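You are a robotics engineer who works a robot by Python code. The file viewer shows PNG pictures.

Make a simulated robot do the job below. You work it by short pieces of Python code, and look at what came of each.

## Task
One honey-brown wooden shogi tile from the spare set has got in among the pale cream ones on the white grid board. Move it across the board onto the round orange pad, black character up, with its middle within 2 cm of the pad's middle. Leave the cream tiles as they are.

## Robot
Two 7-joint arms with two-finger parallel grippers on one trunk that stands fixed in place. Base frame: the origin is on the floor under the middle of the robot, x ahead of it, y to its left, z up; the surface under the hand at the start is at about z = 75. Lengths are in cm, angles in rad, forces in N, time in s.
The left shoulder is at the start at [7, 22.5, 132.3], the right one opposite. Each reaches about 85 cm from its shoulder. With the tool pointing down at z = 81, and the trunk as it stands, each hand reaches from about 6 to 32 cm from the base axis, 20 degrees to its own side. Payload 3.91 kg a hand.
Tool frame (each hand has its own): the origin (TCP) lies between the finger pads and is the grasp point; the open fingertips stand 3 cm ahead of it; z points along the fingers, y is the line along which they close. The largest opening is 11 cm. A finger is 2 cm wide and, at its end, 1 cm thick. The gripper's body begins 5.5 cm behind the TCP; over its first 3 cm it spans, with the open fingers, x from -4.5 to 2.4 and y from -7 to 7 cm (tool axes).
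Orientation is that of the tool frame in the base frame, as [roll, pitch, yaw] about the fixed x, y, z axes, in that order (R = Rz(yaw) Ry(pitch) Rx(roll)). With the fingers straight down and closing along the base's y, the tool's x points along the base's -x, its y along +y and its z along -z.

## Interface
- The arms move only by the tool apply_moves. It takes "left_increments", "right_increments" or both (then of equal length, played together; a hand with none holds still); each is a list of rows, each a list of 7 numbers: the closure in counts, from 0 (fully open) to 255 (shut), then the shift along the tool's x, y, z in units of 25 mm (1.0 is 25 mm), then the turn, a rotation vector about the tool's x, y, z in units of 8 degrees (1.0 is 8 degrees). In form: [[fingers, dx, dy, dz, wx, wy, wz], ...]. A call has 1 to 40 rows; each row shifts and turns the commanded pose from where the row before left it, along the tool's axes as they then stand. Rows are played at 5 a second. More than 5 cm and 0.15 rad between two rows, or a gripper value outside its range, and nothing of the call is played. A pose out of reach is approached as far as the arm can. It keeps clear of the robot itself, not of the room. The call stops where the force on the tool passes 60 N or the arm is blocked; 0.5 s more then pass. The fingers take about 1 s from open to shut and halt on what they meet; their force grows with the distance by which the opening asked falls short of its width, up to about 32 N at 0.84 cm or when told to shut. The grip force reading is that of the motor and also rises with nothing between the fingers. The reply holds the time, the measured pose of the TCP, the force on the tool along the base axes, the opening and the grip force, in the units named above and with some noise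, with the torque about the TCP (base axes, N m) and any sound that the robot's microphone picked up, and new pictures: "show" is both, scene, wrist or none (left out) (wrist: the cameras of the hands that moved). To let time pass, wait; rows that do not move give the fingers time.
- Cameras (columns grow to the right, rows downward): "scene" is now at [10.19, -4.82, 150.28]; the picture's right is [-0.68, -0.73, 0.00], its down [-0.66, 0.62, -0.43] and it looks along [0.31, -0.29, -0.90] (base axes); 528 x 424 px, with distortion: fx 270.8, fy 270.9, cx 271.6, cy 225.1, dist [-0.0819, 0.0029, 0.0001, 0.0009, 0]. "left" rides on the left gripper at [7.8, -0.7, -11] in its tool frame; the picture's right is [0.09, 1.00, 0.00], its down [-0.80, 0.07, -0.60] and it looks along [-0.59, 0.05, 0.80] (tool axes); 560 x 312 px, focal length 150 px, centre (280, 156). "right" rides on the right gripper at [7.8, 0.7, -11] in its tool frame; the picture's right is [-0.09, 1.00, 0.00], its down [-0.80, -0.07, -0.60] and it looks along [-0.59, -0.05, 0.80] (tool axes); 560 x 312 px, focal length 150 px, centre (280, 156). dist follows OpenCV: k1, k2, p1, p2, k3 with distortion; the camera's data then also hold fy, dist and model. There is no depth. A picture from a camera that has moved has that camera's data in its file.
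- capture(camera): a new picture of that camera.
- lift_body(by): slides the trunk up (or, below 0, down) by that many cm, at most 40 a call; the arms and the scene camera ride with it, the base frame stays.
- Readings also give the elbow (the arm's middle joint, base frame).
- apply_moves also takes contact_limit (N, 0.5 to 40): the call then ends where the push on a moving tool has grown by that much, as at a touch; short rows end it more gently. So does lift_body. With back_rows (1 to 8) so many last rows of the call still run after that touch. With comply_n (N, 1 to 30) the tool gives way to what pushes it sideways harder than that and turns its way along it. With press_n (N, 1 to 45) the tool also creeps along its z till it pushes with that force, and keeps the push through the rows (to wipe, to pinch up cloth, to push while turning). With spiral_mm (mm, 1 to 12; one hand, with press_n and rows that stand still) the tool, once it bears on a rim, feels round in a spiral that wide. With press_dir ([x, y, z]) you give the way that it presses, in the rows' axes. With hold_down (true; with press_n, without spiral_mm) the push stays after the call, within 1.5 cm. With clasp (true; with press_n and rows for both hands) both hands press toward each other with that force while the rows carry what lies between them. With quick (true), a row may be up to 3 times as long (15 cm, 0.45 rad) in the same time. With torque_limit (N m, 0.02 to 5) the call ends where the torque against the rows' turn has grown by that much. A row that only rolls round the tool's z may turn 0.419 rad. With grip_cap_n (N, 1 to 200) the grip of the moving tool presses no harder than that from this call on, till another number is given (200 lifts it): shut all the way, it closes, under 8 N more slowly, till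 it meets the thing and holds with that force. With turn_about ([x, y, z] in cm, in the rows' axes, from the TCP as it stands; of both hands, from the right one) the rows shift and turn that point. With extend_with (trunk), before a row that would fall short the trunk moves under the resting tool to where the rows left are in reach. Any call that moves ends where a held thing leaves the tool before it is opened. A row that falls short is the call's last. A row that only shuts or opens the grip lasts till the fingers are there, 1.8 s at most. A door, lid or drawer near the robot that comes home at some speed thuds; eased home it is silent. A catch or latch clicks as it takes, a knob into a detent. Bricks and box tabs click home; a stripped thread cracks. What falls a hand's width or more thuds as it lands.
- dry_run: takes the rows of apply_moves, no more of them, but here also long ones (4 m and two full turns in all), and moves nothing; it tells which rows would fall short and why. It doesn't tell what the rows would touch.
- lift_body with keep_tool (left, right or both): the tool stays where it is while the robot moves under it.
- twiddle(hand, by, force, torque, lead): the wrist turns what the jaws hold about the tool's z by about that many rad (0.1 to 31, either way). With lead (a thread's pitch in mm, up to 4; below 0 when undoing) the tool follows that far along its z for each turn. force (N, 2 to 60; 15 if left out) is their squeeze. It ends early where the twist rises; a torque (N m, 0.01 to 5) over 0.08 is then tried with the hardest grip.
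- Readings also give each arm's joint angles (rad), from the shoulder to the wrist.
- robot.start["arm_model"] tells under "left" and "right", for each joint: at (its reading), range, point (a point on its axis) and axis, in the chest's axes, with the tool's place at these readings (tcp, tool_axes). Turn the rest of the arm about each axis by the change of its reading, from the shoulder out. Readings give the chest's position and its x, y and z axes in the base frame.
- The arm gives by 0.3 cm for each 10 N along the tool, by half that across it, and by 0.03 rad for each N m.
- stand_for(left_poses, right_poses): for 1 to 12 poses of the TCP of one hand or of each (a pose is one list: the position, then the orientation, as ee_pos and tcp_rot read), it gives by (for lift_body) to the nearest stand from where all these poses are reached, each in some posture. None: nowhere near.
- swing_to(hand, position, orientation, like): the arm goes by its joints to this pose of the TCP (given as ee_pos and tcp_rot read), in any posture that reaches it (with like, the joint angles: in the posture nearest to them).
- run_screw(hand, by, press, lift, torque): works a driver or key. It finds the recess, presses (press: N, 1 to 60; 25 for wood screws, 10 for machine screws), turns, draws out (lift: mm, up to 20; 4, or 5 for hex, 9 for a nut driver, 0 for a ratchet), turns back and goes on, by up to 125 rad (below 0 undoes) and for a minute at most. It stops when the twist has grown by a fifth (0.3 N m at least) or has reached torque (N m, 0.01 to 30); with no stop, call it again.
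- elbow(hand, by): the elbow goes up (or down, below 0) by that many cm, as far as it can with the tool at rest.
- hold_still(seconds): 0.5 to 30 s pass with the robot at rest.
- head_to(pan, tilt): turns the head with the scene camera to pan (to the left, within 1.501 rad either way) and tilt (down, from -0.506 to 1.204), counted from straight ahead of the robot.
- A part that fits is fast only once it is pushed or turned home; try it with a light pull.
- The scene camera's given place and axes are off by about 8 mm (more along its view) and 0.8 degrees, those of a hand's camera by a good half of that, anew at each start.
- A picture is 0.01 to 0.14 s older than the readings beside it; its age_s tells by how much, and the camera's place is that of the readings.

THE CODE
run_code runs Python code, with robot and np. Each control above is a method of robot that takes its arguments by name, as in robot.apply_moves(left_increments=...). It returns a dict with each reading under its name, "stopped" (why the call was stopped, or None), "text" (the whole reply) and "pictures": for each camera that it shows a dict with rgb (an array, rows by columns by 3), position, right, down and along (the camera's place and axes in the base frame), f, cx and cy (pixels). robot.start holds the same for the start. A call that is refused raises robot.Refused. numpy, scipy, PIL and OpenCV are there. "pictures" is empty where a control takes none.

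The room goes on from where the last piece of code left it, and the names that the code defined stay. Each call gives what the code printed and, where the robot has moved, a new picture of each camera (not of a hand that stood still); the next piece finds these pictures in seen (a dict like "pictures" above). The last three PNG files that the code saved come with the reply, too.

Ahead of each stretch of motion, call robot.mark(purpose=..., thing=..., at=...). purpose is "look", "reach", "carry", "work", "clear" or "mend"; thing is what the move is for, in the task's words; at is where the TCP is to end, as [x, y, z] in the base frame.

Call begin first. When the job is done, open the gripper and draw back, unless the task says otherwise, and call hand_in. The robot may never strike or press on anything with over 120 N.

Request:
begin()

```text
The code runs in /workdir/runs/start0.
t: 0.0
left_ee_pos: [37.01, -6.49, 94.19]
left_tcp_rot: [3.14, 0.0, 3.141]
left_ft_force: [0.1, 0.5, 0.2]
left_wrist_torque: [-0.01, 0.01, 0.02]
left_finger_gap: 11.0
left_finger_force: 0.1
left_joint angles: [0.124, -0.106, -0.773, 1.754, 0.031, -1.915, 0.749]
left_elbow: [12.18, 17.93, 103.13]
right_ee_pos: [28.72, -33.81, 99.02]
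right_tcp_rot: [-3.141, -0.001, -3.14]
right_ft_force: [-0.2, 0.2, -0.4]
right_wrist_torque: [0.0, -0.02, 0.0]
right_finger_gap: 10.99
right_finger_force: 0.1
right_joint angles: [-0.513, 1.457, 0.276, 2.334, -1.464, -0.239, 2.276]
right_elbow: [7.05, -52.66, 128.54]
trunk travel left (down, up): [-81.8, 12.2]
chest position: [0.25, -0.16, 132.29]
chest axes: [[1.0, 0.0002, -0.0024], [-0.0002, 1.0, 0.0021], [0.0024, -0.0021, 1.0]]
head pan, tilt: [-0.752, 1.122]
at 0 s; pictures: scene, right, left
```

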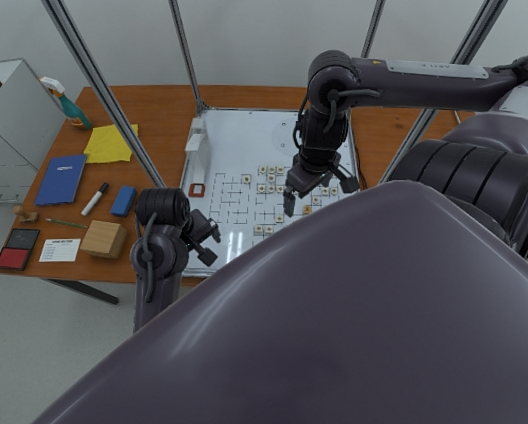

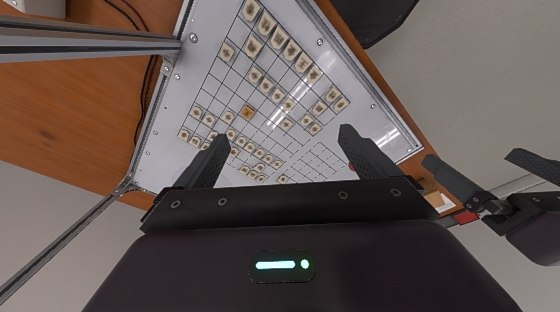

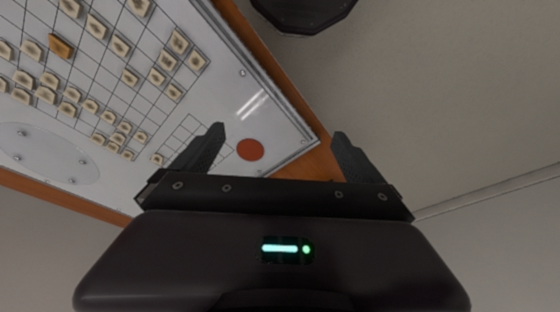

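```python
from PIL import Image
import cv2, json
S=robot.start
print(S.keys())
for k,p in S['pictures'].items():
    print(k,{a:(b if a!='rgb' else b.shape) for a,b in p.items()})
    im=Image.fromarray(p['rgb']); im.resize((im.width*3,im.height*3),Image.LANCZOS).save(f'{k}0.png')
print(S['arm_model'])
```

```text
dict_keys(['stopped', 'text', 't', 'left_ee_pos', 'left_tcp_rot', 'left_ft_force', 'left_wrist_torque', 'left_finger_gap', 'left_finger_force', 'left_joint angles', 'left_elbow', 'right_ee_pos', 'right_tcp_rot', 'right_ft_force', 'right_wrist_torque', 'right_finger_gap', 'right_finger_force', 'right_joint angles', 'right_elbow', 'trunk travel left (down, up)', 'chest position', 'chest axes', 'head pan, tilt', 'pictures', 'arm_model'])
scene {'position': array([ 10.19,  -4.82, 150.28]), 'right': array([-6.827e-01, -7.307e-01,  1.000e-04]), 'down': array([-0.6597,  0.6163, -0.4301]), 'along': array([ 0.3143, -0.2937, -0.9028]), 'f': 270.8, 'cx': 271.6, 'cy': 225.1, 'fy': 270.9, 'dist': array([-0.0819,  0.0029,  0.0001,  0.0009,  0.    ]), 'model': 'radial', 'age_s': 0.025, 'rgb': (424, 528, 3)}
right {'position': array([ 20.94, -33.23, 109.89]), 'right': array([8.840e-02, 9.961e-01, 2.000e-04]), 'down': array([ 0.8021, -0.0713,  0.5931]), 'along': array([ 0.5908, -0.0523, -0.8052]), 'f': 150.2, 'cx': 280.0, 'cy': 156.0, 'age_s': 0.039, 'rgb': (312, 560, 3)}
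left {'position': array([ 29.21,  -7.28, 105.34]), 'right': array([-8.790e-02,  9.961e-01,  4.000e-04]), 'down': array([0.8023, 0.0706, 0.5928]), 'along': array([ 0.5905,  0.0525, -0.8053]), 'f': 150.2, 'cx': 280.0, 'cy': 156.0, 'age_s': 0.03, 'rgb': (312, 560, 3)}
{'left': {'at': [0.12339, -0.10612, -0.77336, 1.7544, 0.03176, -1.91498, 0.74927], 'range': [[-1.15192, 2.96706], [-0.40143, 2.56563], [-2.56563, 2.56563], [0.03491, 2.51327], [-1.46608, 1.46608], [-2.00713, 2.00713], [-3.00197, 3.00197]], 'point': [[6.68, 15.78, 0.0], [6.68, 22.78, -0.01], [7.81, 21.81, -8.89], [11.83, 18.15, -29.27], [31.31, -1.2, -21.4], [36.47, -6.0, -18.84], [36.49, -6.02, -24.34]], 'axis': [[0.0, -1.0, 0.0021], [0.9921, 0.0003, 0.1255], [-0.1248, 0.1079, 0.9863], [-0.7026, -0.7115, -0.011], [-0.2507, 0.2329, 0.9396], [-0.681, -0.7322, -0.0002], [-0.0038, 0.0033, 1.0]], 'slides': [False, False, False, False, False, False, False], 'tcp': [36.54, -6.07, -37.84], 'tool_axes': [[-1.0, -0.0001, -0.0038], [-0.0001, 1.0, -0.0033], [0.0038, -0.0033, -1.0]]}, 'right': {'at': [-0.514, 1.4577, 0.27663, 2.33263, -1.46416, -0.23876, 2.27661], 'range': [[-1.15192, 2.96706], [-0.40143, 2.56563], [-2.56563, 2.56563], [0.03491, 2.51327], [-1.46608, 1.46608], [-2.00713, 2.00713], [-3.00197, 3.00197]], 'point': [[6.68, -15.22, 0.07], [6.68, -22.22, 0.08], [6.19, -31.16, -0.78], [6.97, -52.1, -3.27], [29.35, -34.67, -6.67], [28.23, -33.35, -13.97], [28.25, -33.37, -19.47]], 'axis': [[0.0, -1.0, 0.0021], [-0.872, 0.001, 0.4895], [-0.0552, -0.9938, -0.0963], [0.2298, -0.1065, 0.9674], [0.6308, -0.7407, -0.2314], [0.7614, 0.6483, 0.0006], [0.0038, -0.0036, -1.0]], 'slides': [False, False, False, False, False, False, False], 'tcp': [28.3, -33.42, -32.97], 'tool_axes': [[-1.0, 0.0005, -0.0038], [0.0005, 1.0, -0.0036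], [0.0038, -0.0036, -1.0]]}}
at 0 s; pictures: scene0.png, right0.png, left0.png
```

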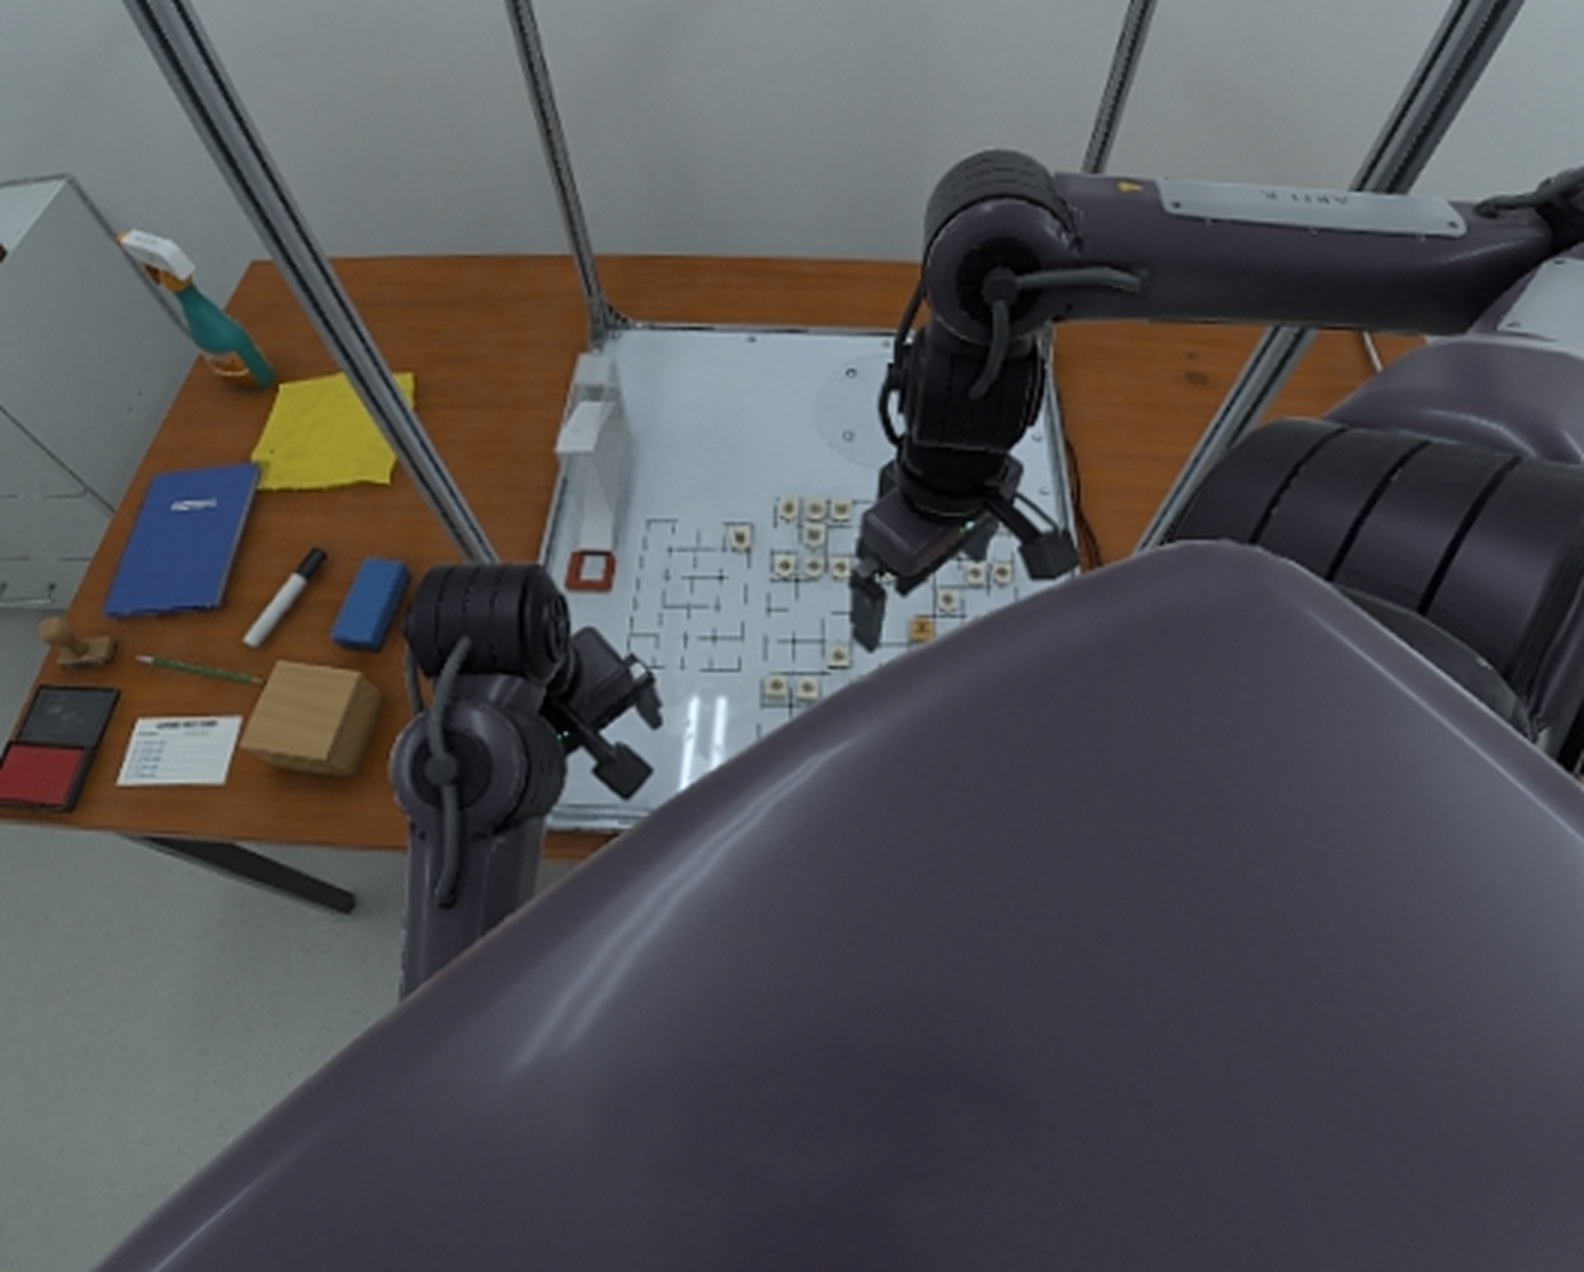

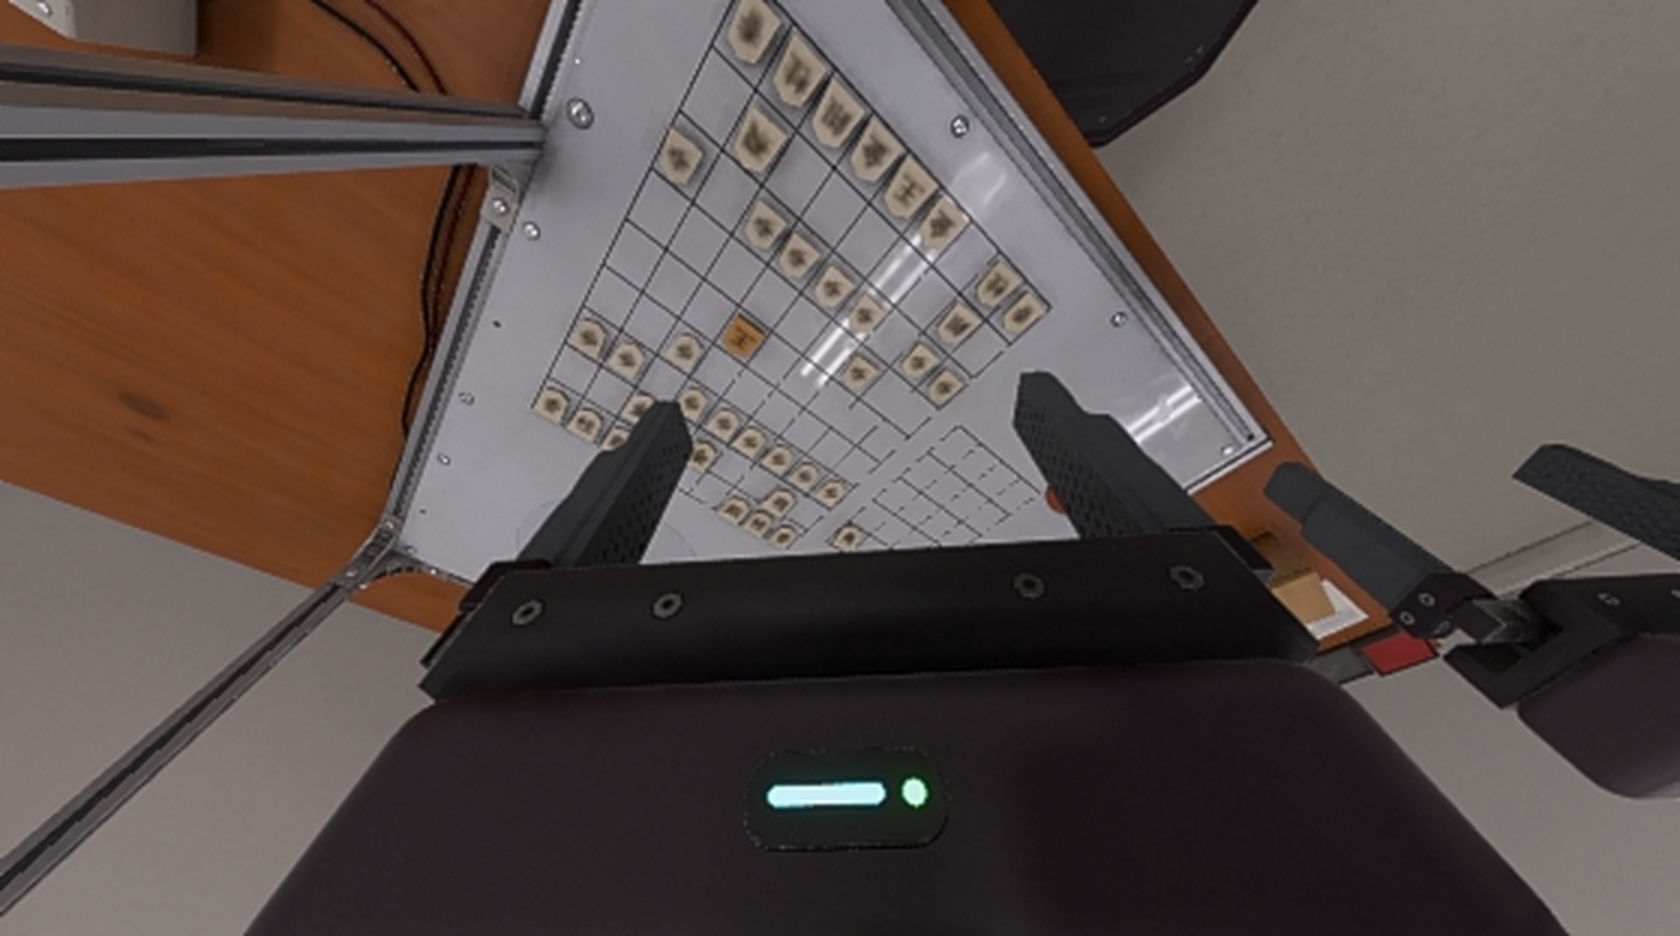

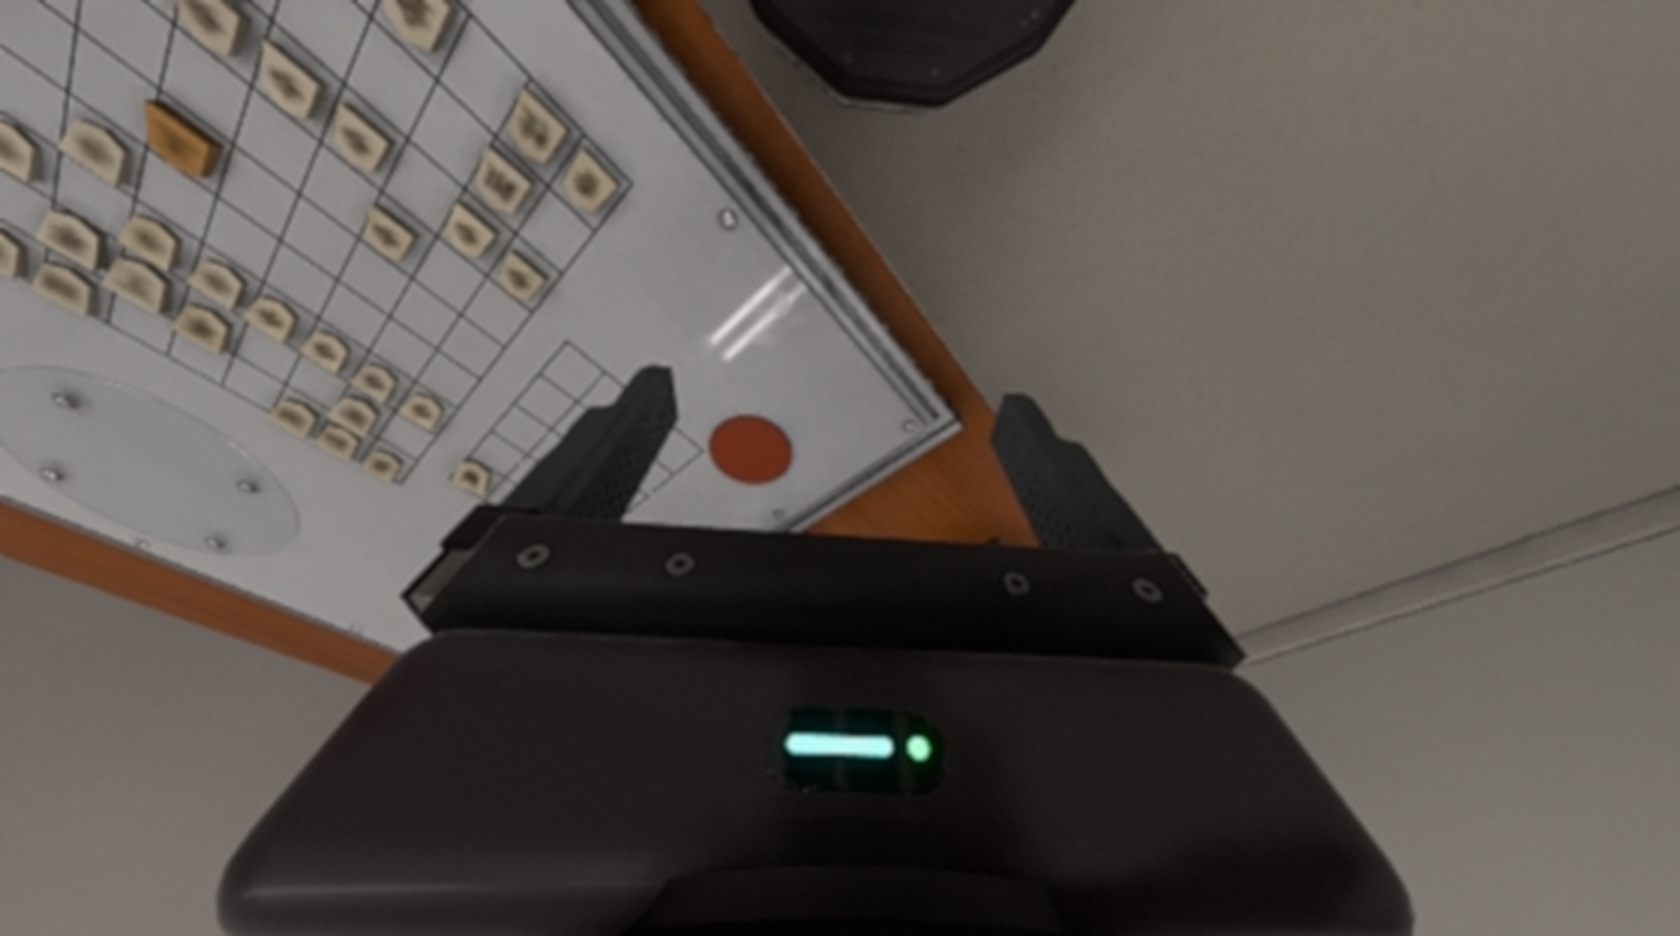

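```python
from scipy.spatial.transform import Rotation as Rot
def ray(p,u,v):
    if 'dist' in p:
        K=np.array([[p['f'],0,p['cx']],[0,p['fy'],p['cy']],[0,0,1]])
        x,y=cv2.undistortPoints(np.array([[[u,v]]],float),K,np.array(p['dist']))[0,0]
    else: x,y=(u-p['cx'])/p['f'],(v-p['cy'])/p['f']
    d=p['along']+x*p['right']+y*p['down']
    return np.array(p['position'],float),d/np.linalg.norm(d)
def onz(p,u,v,z):
    o,d=ray(p,u,v); return o+d*(z-o[2])/d[2]
def tri(rs):
    A=np.zeros((3,3));b=np.zeros(3)
    for o,d in rs:
        M=np.eye(3)-np.outer(d,d);A+=M;b+=M@o
    X=np.linalg.solve(A,b)
    return X,[np.linalg.norm(np.cross(X-o,d)) for o,d in rs]
def proj(p,X):
    X=np.asarray(X,float)-p['position']
    z=X@p['along'];x=X@p['right']/z;y=X@p['down']/z
    if 'dist' in p:
        k1,k2,p1,p2,k3=p['dist'];r2=x*x+y*y;g=1+k1*r2+k2*r2*r2
        x,y=x*g+2*p1*x*y+p2*(r2+2*x*x),y*g+p1*(r2+2*y*y)+2*p2*x*y
    return np.stack([x*p['f']+p['cx'],y*p.get('fy',p['f'])+p['cy']],-1)
def top(p,z,x0,x1,y0,y1,s=20):
    # picture: up = +x, left = +y
    xs=x1-np.arange(int((x1-x0)*s))/s; ys=y1-np.arange(int((y1-y0)*s))/s
    X,Y=np.meshgrid(xs,ys,indexing='ij')
    uv=proj(p,np.stack([X,Y,np.full_like(X,z)],-1)).astype(np.float32)
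    im=cv2.remap(p['rgb'],uv[...,0],uv[...,1],cv2.INTER_CUBIC)
    return im
def grid(im,x1,y1,s,step=5):
    im=im.copy()
    for x in range(int(x1)//step*step,int(x1-im.shape[0]/s),-step):
        r=int((x1-x)*s);cv2.line(im,(0,r),(12,r),(255,0,0),1);cv2.putText(im,str(x),(14,r+4),0,0.45,(255,0,0),1)
        for y in range(int(y1)//step*step,int(y1-im.shape[1]/s),-step):
            cv2.drawMarker(im,(int((y1-y)*s),r),(0,0,255),0,6,1)
    for y in range(int(y1)//step*step,int(y1-im.shape[1]/s),-step):
        c=int((y1-y)*s);cv2.line(im,(c,0),(c,12),(255,0,0),1);cv2.putText(im,str(y),(c-10,26),0,0.45,(255,0,0),1)
    return im
P0=S['pictures']
def t3(d): return tri([ray(P0[k],(u+.5)/3-.5,(v+.5)/3-.5) for k,(u,v) in d.items()])
print('brown',t3({'scene':(921,628),'right':(743,337),'left':(180,138)}))
print('brown RL',t3({'right':(743,337),'left':(180,138)}))
print('cream',t3({'scene':(837,655),'right':(859,371),'left':(388,233)}))
print('lone',t3({'scene':(739,537),'right':(848,538),'left':(471,476)}))
print('corner',t3({'right':(1051,306),'left':(631,183)}))
print('screw',t3({'right':(1119,319),'left':(727,218)}))
print('screw2',t3({'right':(1227,450),'left':(909,426)}))
for k in P0:
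    Image.fromarray(grid(top(P0[k],75.5,0,75,-65,15,14),75,15,14)).save(f'top_{k}.png')
```

```text
brown (array([ 32.43804411, -41.29217298,  76.27756113]), [np.float64(0.5745082096987666), np.float64(0.440998107430598), np.float64(0.22500779026116052)])
brown RL (array([ 32.40233479, -41.73719416,  76.13417842]), [np.float64(0.14016936891007634), np.float64(0.14016936891007378)])
cream (array([ 36.14293861, -32.78122714,  76.09989388]), [np.float64(0.5951677045064699), np.float64(0.3406099594947764), np.float64(0.31005513455029265)])
lone (array([ 54.24418966, -35.06230143,  76.18642852]), [np.float64(0.667973267206327), np.float64(0.5061618060134611), np.float64(0.37217615513605734)])
corner (array([ 32.28544645, -18.6498896 ,  75.9412176 ]), [np.float64(0.0357899147140439), np.float64(0.03578991471404503)])
screw (array([ 33.58299989, -13.46292187,  76.10125549]), [np.float64(0.10655166052782618), np.float64(0.10655166052782712)])
screw2 (array([46.3454181 , -0.68065749, 76.23877218]), [np.float64(0.20269953272234864), np.float64(0.2026995327223365)])
at 0 s; pictures: top_scene.png, top_right.png, top_left.png
```

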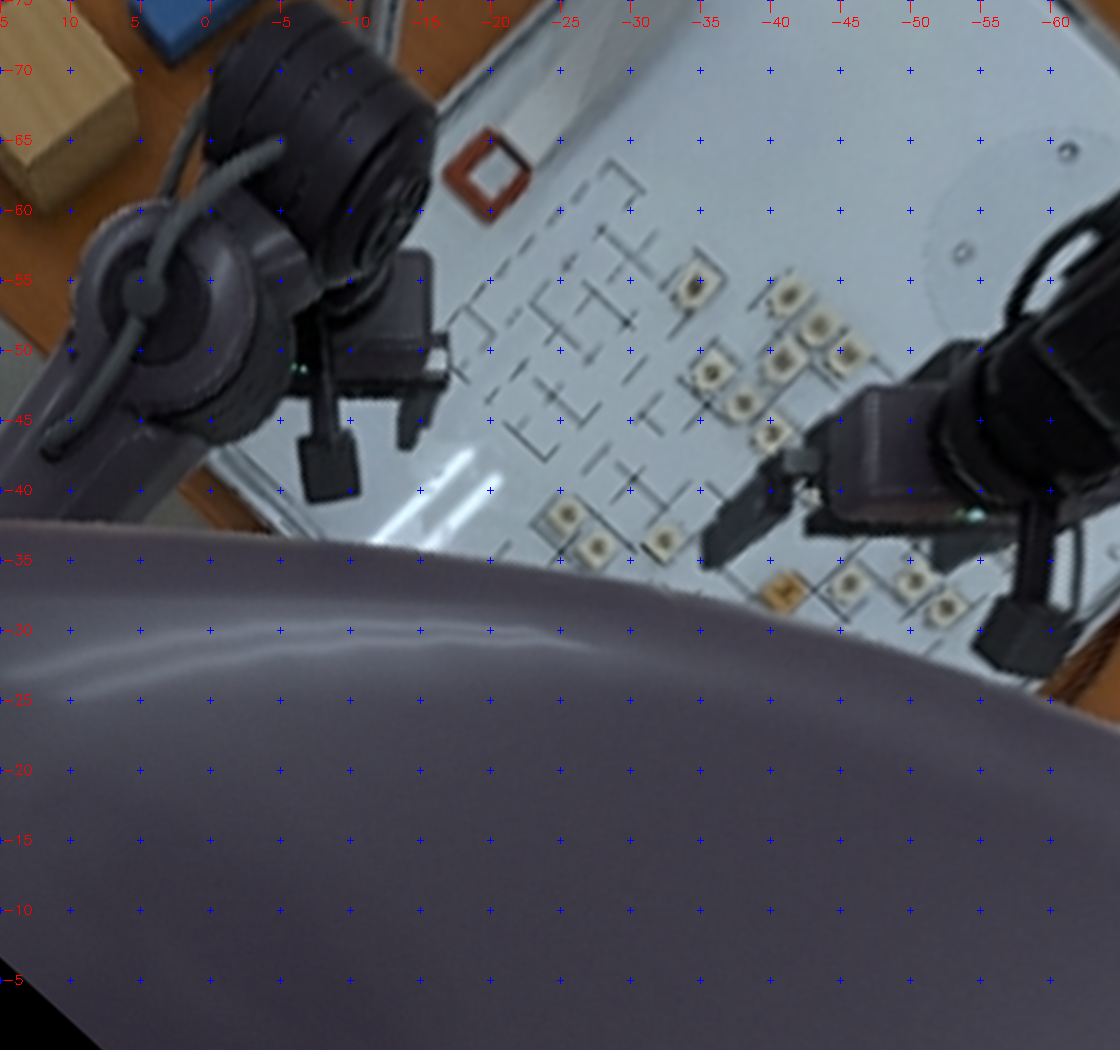

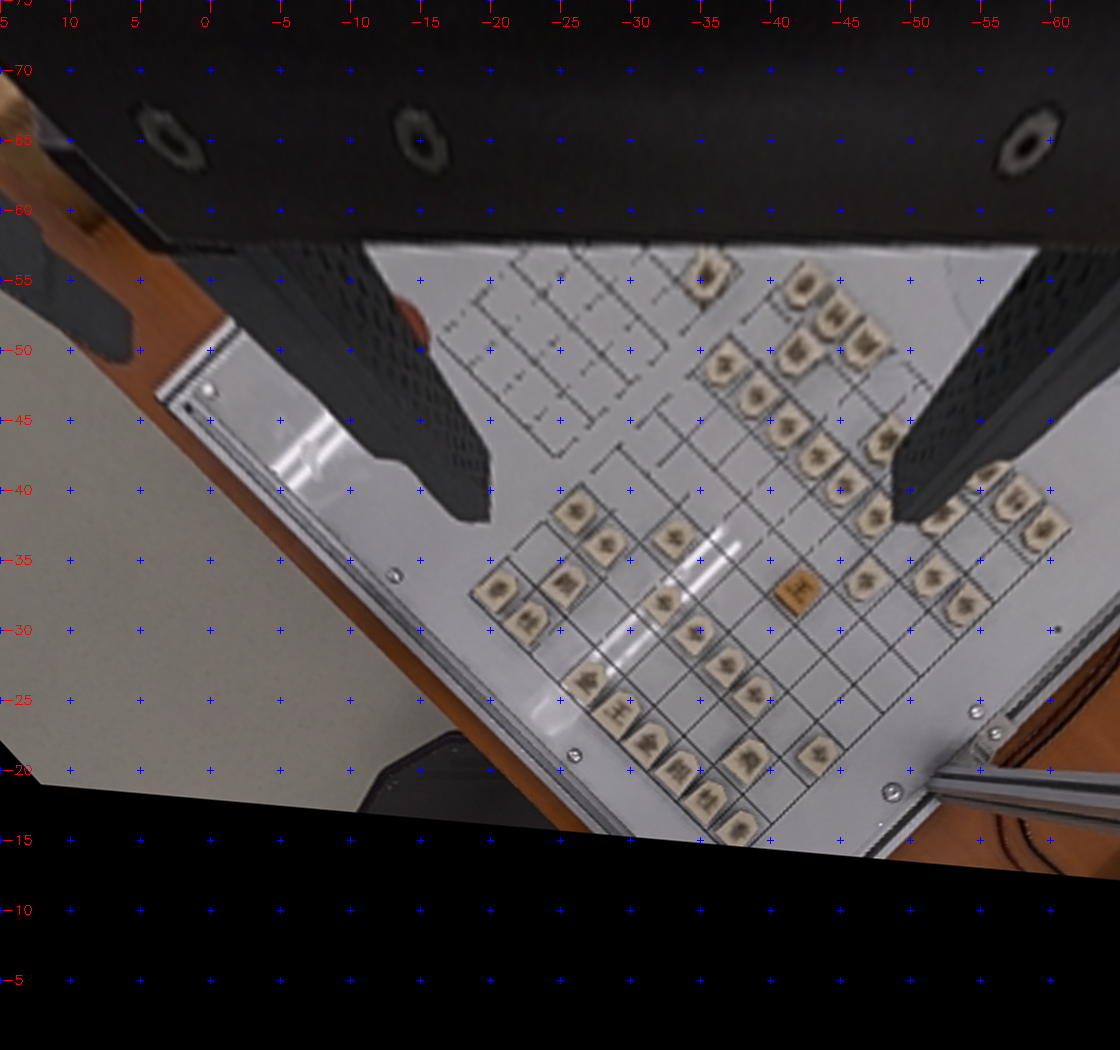

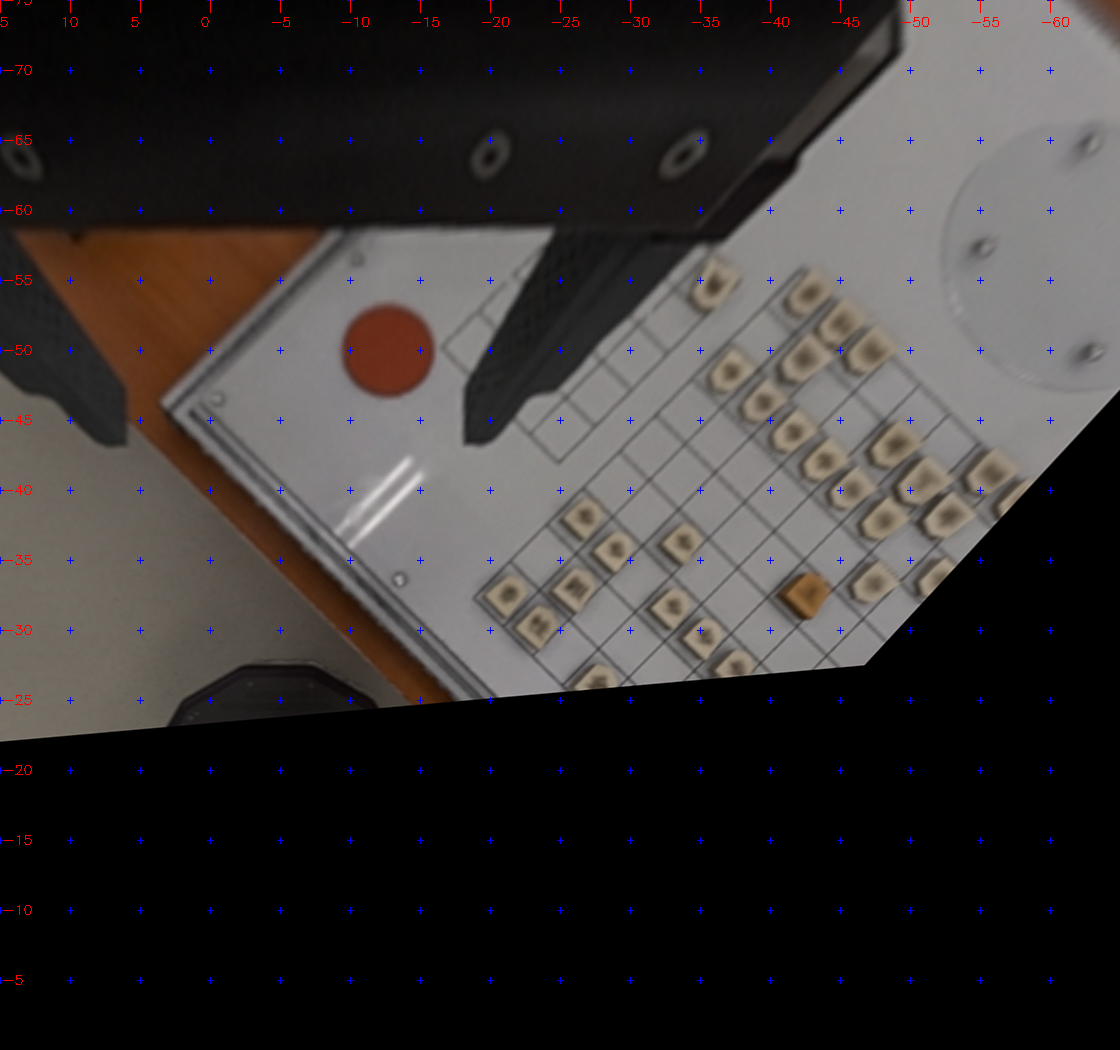

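```python
def avg(cam,n=8):
    ps=[robot.capture(camera=cam)['pictures'][cam] for _ in range(n)]
    p=dict(ps[-1]);p['rgb']=np.mean([q['rgb'].astype(float) for q in ps],0).round().astype(np.uint8);return p
A0={k:avg(k,6) for k in ['scene','right','left']}
ims=[grid(top(A0[k],76.3,25,41,-50,-34,36),41,-34,36,2) for k in ['right','left','scene']]
Image.fromarray(np.hstack(ims)).save('z.png')
c=A0['right']['rgb'][90:140,215:285]
Image.fromarray(c).resize((70*14,50*14),Image.BICUBIC).save('z2.png')
print(A0['right']['rgb'][108:118,243:253].reshape(10,10,3)[...,0])
```

```text
[[131 142 137 145 150 150 137  94  70 105]
 [141 142 124 112 138 150 154 150 103  66]
 [145 148 132 118 115 135 151 154 150 120]
 [147 144 136 135 118 104 127 148 152 152]
 [143 144 118 109 101 103 117 116 139 152]
 [128 121 120  95  82 122 134 119 122 142]
 [138 115 104  81 115 115 136 145 138 142]
 [146 149 126 106 116 140 147 148 145 134]
 [144 148 150 137 123 140 148 146 134  83]
 [141 142 145 146 144 144 145 137  98 102]]
at 0 s; pictures: z.png, z2.png
```

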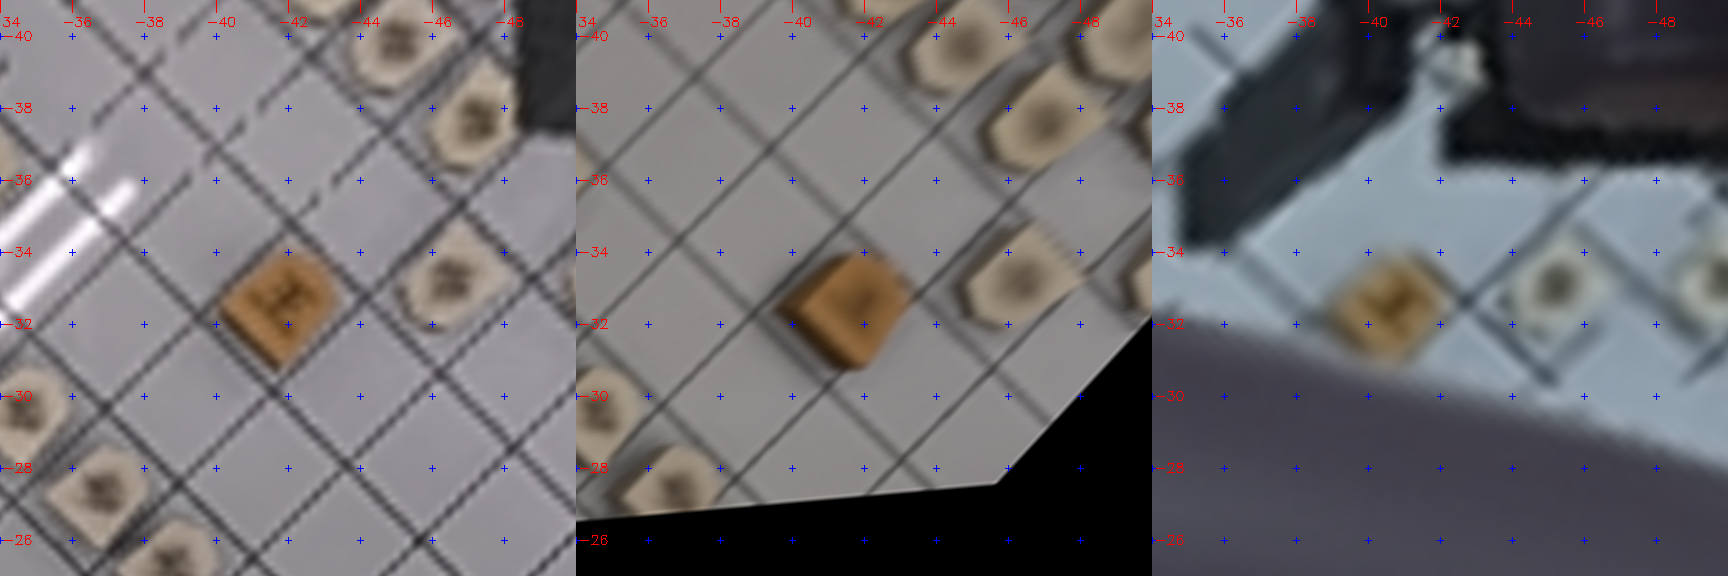

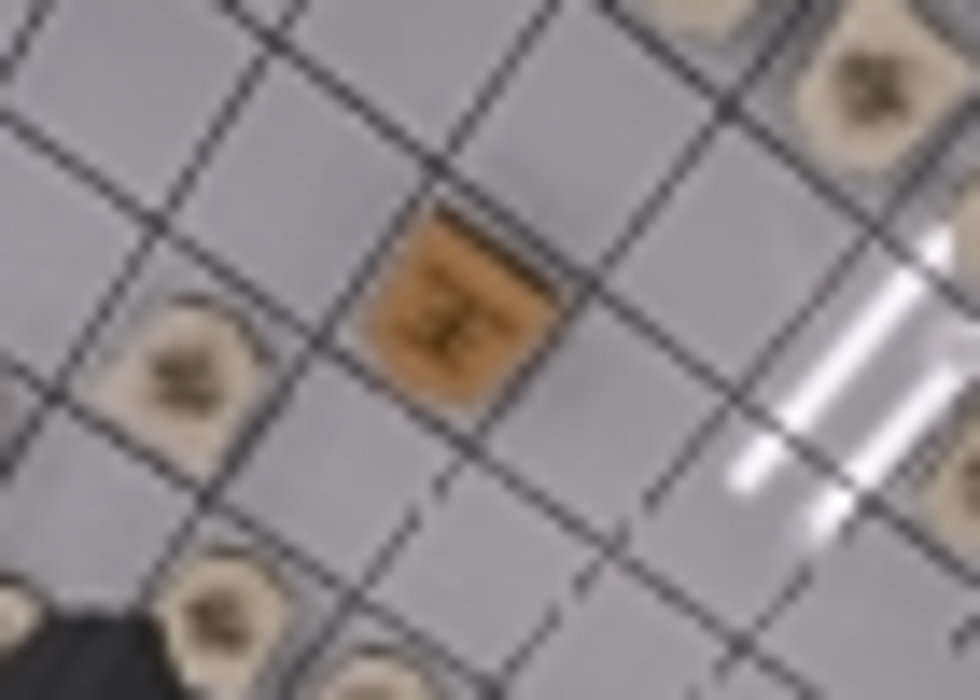

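```python
def r3(k,u,v): return ray(P0[k],(u+.5)/3-.5,(v+.5)/3-.5)
def az(k,u,v):
    o,d=r3(k,u,v);return o,np.degrees(np.arctan2(d[1],d[0])),d
for nm,k,pts in [('postR','right',[(0,47),(0,188),(300,80),(300,171),(520,108),(520,160)]),('postR','scene',[(1457,0),(1522,0),(1350,188),(1413,188),(1275,330),(1310,335),(1140,548)]),('postL','scene',[(125,0),(188,0),(468,560),(500,560)])]:
    print(nm,k,[(p,round(az(k,*p)[1],1),round(az(k,*p)[2][2],2)) for p in pts])
print('base',onz(P0['right'],540/3,135/3,76))
# pad
for z in (75,75.5,76): print(z,onz(P0['left'],(750+.5)/3-.5,(450+.5)/3-.5,z))
for k in ['right','left']:
    Image.fromarray(grid(top(A0[k],75.5,20,45,-52,-17,36),45,-17,36,5)).save(f'g_{k}.png')
def Rof(r,h): return Rot.from_euler('xyz',r[h+'_tcp_rot'])
def Rdown(yaw_deg): return Rot.from_euler('z',yaw_deg,degrees=True)*Rot.from_matrix(np.diag([-1.,1,-1]))
def rows_from(p0,R0,poses,grips):
    out=[];p=np.array(p0,float);R=R0
    for (q,Q),g in zip(poses,grips):
        d=R.inv().apply(np.array(q)-p)/2.5;w=np.degrees((R.inv()*Q).as_rotvec())/8
        out.append([float(g),*map(float,d),*map(float,w)]);p=np.array(q,float);R=Q
    return out
rows=rows_from(S['right_ee_pos'],Rof(S,'right'),[([32.4,-41.7,86],Rdown(-45)),([32.4,-41.7,78.7],Rdown(-45)),([32.4,-41.7,84],Rdown(-45)),([49.8,-12.6,84],Rdown(-45)),([49.8,-12.6,79],Rdown(-45))],[150]*5)
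d=robot.dry_run(right_increments=rows);print(d)
```

```text
postR right [((0, 47), np.float64(-100.0), np.float64(-0.59)), ((0, 188), np.float64(-92.3), np.float64(-0.53)), ((300, 80), np.float64(-99.9), np.float64(-0.74)), ((300, 171), np.float64(-92.2), np.float64(-0.71)), ((520, 108), np.float64(-99.2), np.float64(-0.87)), ((520, 160), np.float64(-91.8), np.float64(-0.86))]
postR scene [((1457, 0), np.float64(-78.1), np.float64(-0.3)), ((1522, 0), np.float64(-80.9), np.float64(-0.28)), ((1350, 188), np.float64(-77.9), np.float64(-0.45)), ((1413, 188), np.float64(-81.1), np.float64(-0.43)), ((1275, 330), np.float64(-78.4), np.float64(-0.57)), ((1310, 335), np.float64(-80.7), np.float64(-0.56)), ((1140, 548), np.float64(-78.2), np.float64(-0.76))]
postL scene [((125, 0), np.float64(-5.7), np.float64(-0.28)), ((188, 0), np.float64(-8.5), np.float64(-0.3)), ((468, 560), np.float64(-5.2), np.float64(-0.76)), ((500, 560), np.float64(-7.9), np.float64(-0.77))]
base [ 19.28265968 -51.29143785  76.        ]
75 [ 50.19801433 -12.82064864  75.        ]
75.5 [ 49.85213407 -12.72933933  75.5       ]
76 [ 49.50625381 -12.63803003  76.        ]
{'stopped': None, 'text': 'right hand would fall short: row 2, 3, 4, 5 (row 2: joint 1, 7 at its end (1 is at the shoulder); short by 5.5 cm and 0.0 rad; another posture of the arm reaches the last pose; with extend_with the robot looks for a place from which the rows are in reach)', 'right hand would fall short': 'row 2, 3, 4, 5 (row 2: joint 1, 7 at its end (1 is at the shoulder); short by 5.5 cm and 0.0 rad; another posture of the arm reaches the last pose; with extend_with the robot looks for a place from which the rows are in reach)', 'pictures': {}}
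at 0 s; pictures: scene, g_right.png, g_left.png
```

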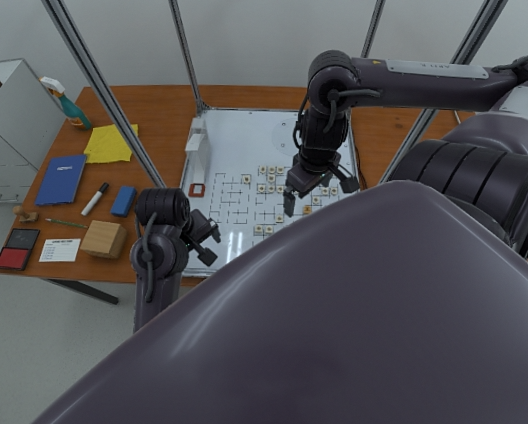

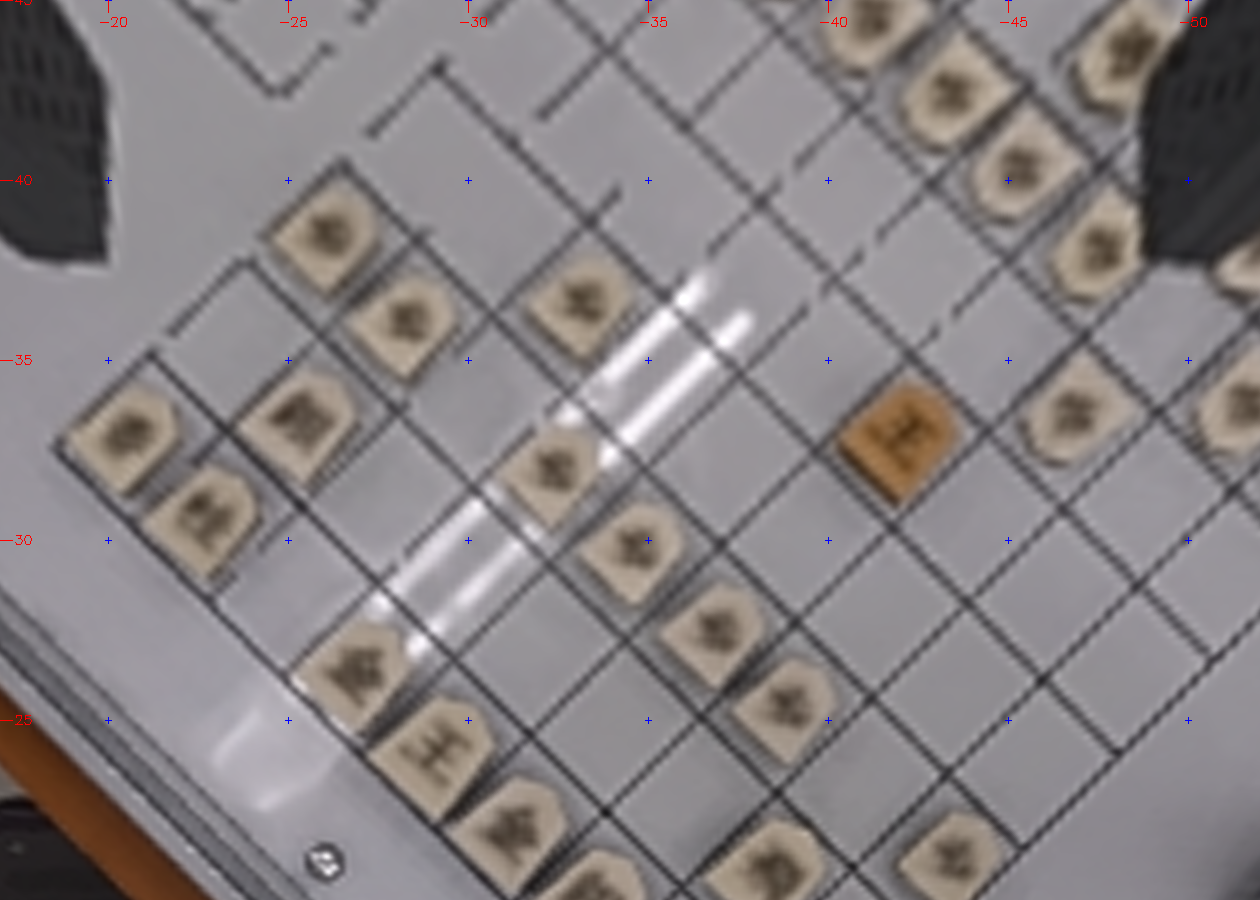

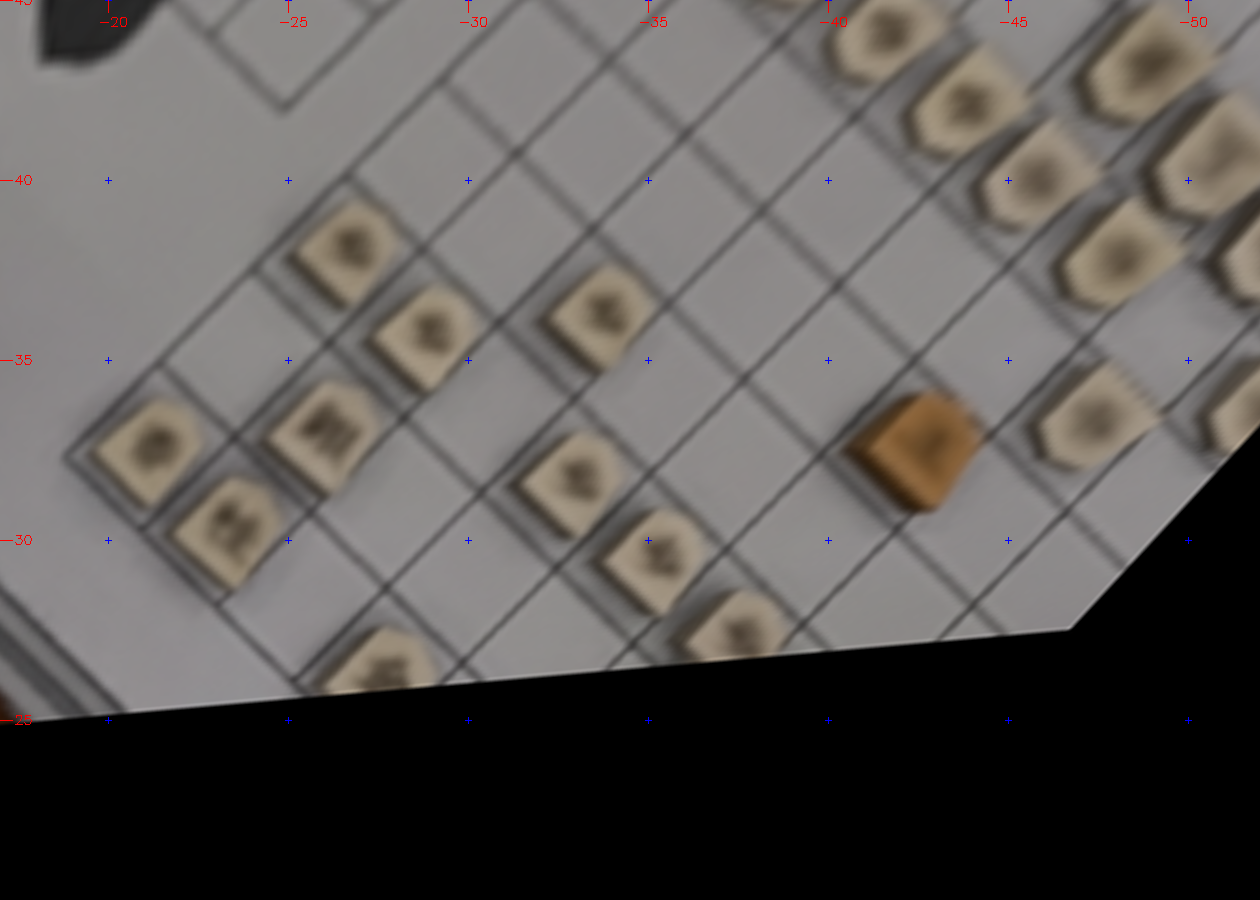

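```python
from scipy.optimize import least_squares
AM=S['arm_model'];CP=np.array(S['chest position']);CA=np.array(S['chest axes']).T
def fk(h,q,dz=0,cp=None):
    m=AM[h];R=np.eye(3);t=np.zeros(3);pts=[]
    for i in range(7):
        a=np.array(m['axis'][i]);a/=np.linalg.norm(a);p=np.array(m['point'][i])
        pts.append(R@p+t)
        Ri=Rot.from_rotvec(a*(q[i]-m['at'][i])).as_matrix()
        t=R@(p-Ri@p)+t;R=R@Ri
    pts.append(R@np.array(m['tcp'])+t)
    c=(CP if cp is None else cp)+np.array([0,0,dz])
    return np.array(pts)@CA.T+c, CA@R@np.array(m['tool_axes']).T
print(fk('right',S['right_joint angles']))
def ik(h,p,R,q0,dz=0,fix=None,w=0.01):
    lo,hi=np.array(AM[h]['range']).T
    def f(q):
        P,Q=fk(h,q,dz)
        e=[*(P[-1]-p),*(30*(Rot.from_matrix(Q)*R.inv()).as_rotvec()),*(w*(q-q0))]
        if fix: e.append(10*(q[fix[0]]-fix[1]))
        return e
    s=least_squares(f,np.clip(q0,lo+1e-3,hi-1e-3),bounds=(lo,hi))
    return s.x,np.linalg.norm(s.fun[:6])
POST=np.array([18.95,-52.1])
def postd(P):
    best=1e9
    for a,b in zip(P[1:-1],P[2:]):
        for s in np.linspace(0,1,15): best=min(best,np.linalg.norm((a+(b-a)*s)[:2]-POST))
    return best
np.set_printoptions(precision=2,suppress=True,linewidth=160)
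for nm,p,yaw in [('tile',[32.4,-41.7,78.7],-45),('pad',[49.8,-12.7,79],-45),('pad',[49.8,-12.7,79],0)]:
  for dz in (0,-10):
    print(nm,yaw,dz)
    for q2 in (-0.3,0,0.3,0.6,0.9,1.2):
        for q3 in (-0.8,0.8):
            q,e=ik('right',np.array(p),Rdown(yaw),np.array([0,q2,q3,1.6,-0.5,-1,1.]),dz,(1,q2))
            if e<0.1:
                P,_=fk('right',q,dz);print('  ',q,'elbow',P[3],'post',round(postd(P),1))
```

```text
(array([[  6.933212  , -15.378811  , 132.312006  ],
       [  6.9346407 , -22.378832  , 132.30730599],
       [  6.44217218, -31.31641794, 131.42376494],
       [  7.21543769, -52.249612  , 128.87471018],
       [ 29.56737321, -34.78140834, 125.48609743],
       [ 28.43292202, -33.43968667, 118.19225223],
       [ 28.44411588, -33.44327865, 112.6921641 ],
       [ 28.47250276, -33.4530041 ,  99.19194361]]), array([[-1.00000697e+00, -1.32266152e-03,  2.19883952e-03],
       [-1.30530327e-03,  1.00000777e+00, -6.16525756e-04],
       [-2.19580044e-03, -6.21800735e-04, -1.00001618e+00]]))
tile -45 0
   [ 0.38 -0.3   1.    1.5   1.37 -1.08 -1.52] elbow [ 18.68 -15.13 105.59] post 17.0
   [ 0.38 -0.3   1.    1.5   1.37 -1.08 -1.52] elbow [ 18.68 -15.13 105.59] post 17.0
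   [-0.13 -0.    0.75  1.6  -0.94 -1.46  0.98] elbow [  4.46 -23.75 102.37] post 10.9
   [-0.13 -0.    0.75  1.6  -0.94 -1.46  0.98] elbow [  4.46 -23.75 102.37] post 10.9
   [-0.18  0.3   0.53  1.5  -1.38 -1.22  1.65] elbow [  3.68 -32.22 104.08] post 9.0
   [-0.18  0.3   0.53  1.5  -1.38 -1.22  1.65] elbow [  3.68 -32.22 104.08] post 9.0
   [-0.24  0.6   0.23  1.52 -1.32 -0.92  1.93] elbow [  2.98 -39.71 108.06] post 7.7
   [-0.24  0.6   0.23  1.52 -1.32 -0.92  1.93] elbow [  2.98 -39.71 108.06] post 7.7
   [-0.22  0.9  -0.09  1.55 -1.18 -0.64  2.16] elbow [  4.71 -45.77 113.55] post 6.2
   [-0.22  0.9  -0.09  1.55 -1.18 -0.64  2.16] elbow [  4.71 -45.77 113.55] post 6.2
   [ 0.07  1.2  -0.69  1.6  -0.97 -0.38  2.41] elbow [  9.32 -49.89 120.4 ] post 4.3
   [ 0.07  1.2  -0.69  1.6  -0.97 -0.38  2.41] elbow [  9.32 -49.89 120.4 ] post 4.3
tile -45 -10
   [ 0.34 -0.3   1.29  1.82 -1.44 -1.99  0.93] elbow [ 17.34 -15.36  94.98] post 11.5
   [ 0.34 -0.3   1.29  1.82 -1.44 -1.99  0.93] elbow [ 17.34 -15.36  94.98] post 11.5
   [-0.21 -0.    0.48  1.95  0.46 -1.79 -0.13] elbow [  2.54 -23.31  92.58] post 17.0
   [-0.21 -0.    0.48  1.95  0.46 -1.79 -0.13] elbow [  2.54 -23.31  92.58] post 17.0
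   [-0.22  0.3   0.19  1.85  1.26 -1.92 -0.58] elbow [  2.58 -31.61  94.02] post 17.0
   [-0.29  1.2  -0.03  1.84 -1.34 -0.43  2.52] elbow [  5.73 -50.33 111.28] post 4.4
   [-0.29  1.2  -0.03  1.84 -1.34 -0.43  2.52] elbow [  5.73 -50.33 111.28] post 4.4
pad -45 0
   [ 0.33 -0.3  -0.08  1.07  1.09 -1.28 -0.11] elbow [ 18.05 -13.38 105.86] post 32.1
   [ 0.33 -0.3  -0.08  1.07  1.09 -1.28 -0.11] elbow [ 18.05 -13.38 105.86] post 32.1
   [ 0.24 -0.   -0.19  1.23 -0.43 -1.46  1.4 ] elbow [ 15.99 -22.01 103.64] post 30.2
   [ 0.24 -0.   -0.19  1.23 -0.43 -1.46  1.4 ] elbow [ 15.99 -22.01 103.64] post 30.2
   [ 0.67  0.3  -0.86  1.   -1.25 -0.85  2.59] elbow [ 26.08 -29.81 110.35] post 23.4
   [ 0.67  0.3  -0.86  1.   -1.25 -0.85  2.59] elbow [ 26.08 -29.81 110.34] post 23.4
pad -45 -10
   [ 0.39 -0.28  0.3   1.3  -1.47 -1.94  2.06] elbow [ 19.61 -14.52  96.2 ] post 32.1
   [ 0.39 -0.28  0.3   1.3  -1.47 -1.94  2.06] elbow [ 19.61 -14.52  96.2 ] post 32.1
   [ 0.23 -0.   -0.34  1.53  0.42 -1.76  0.71] elbow [ 15.72 -21.71  93.56] post 30.6
   [ 0.23 -0.   -0.34  1.53  0.42 -1.76  0.71] elbow [ 15.72 -21.71  93.56] post 30.6
pad 0 0
   [ 0.33 -0.3  -0.08  1.07  1.09 -1.28 -0.9 ] elbow [ 18.05 -13.38 105.86] post 32.1
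   [ 0.33 -0.3  -0.08  1.07  1.09 -1.28 -0.9 ] elbow [ 18.05 -13.38 105.86] post 32.1
   [ 0.24  0.   -0.19  1.23 -0.43 -1.46  0.61] elbow [ 15.99 -22.01 103.64] post 30.2
   [ 0.24  0.   -0.19  1.23 -0.43 -1.46  0.61] elbow [ 15.99 -22.01 103.64] post 30.2
   [ 0.67  0.3  -0.86  1.   -1.25 -0.85  1.8 ] elbow [ 26.08 -29.81 110.35] post 23.4
   [ 0.67  0.3  -0.86  1.   -1.25 -0.85  1.8 ] elbow [ 26.08 -29.81 110.35] post 23.4
pad 0 -10
   [ 0.39 -0.28  0.3   1.3  -1.47 -1.94  1.28] elbow [ 19.61 -14.52  96.2 ] post 32.1
   [ 0.39 -0.28  0.3   1.3  -1.47 -1.94  1.28] elbow [ 19.61 -14.52  96.2 ] post 32.1
   [ 0.23 -0.   -0.34  1.53  0.42 -1.76 -0.08] elbow [ 15.72 -21.71  93.56] post 30.6
   [ 0.23 -0.   -0.34  1.53  0.42 -1.76 -0.08] elbow [ 15.72 -21.71  93.56] post 30.6
at 0 s; pictures: none, as the robot has not moved
```

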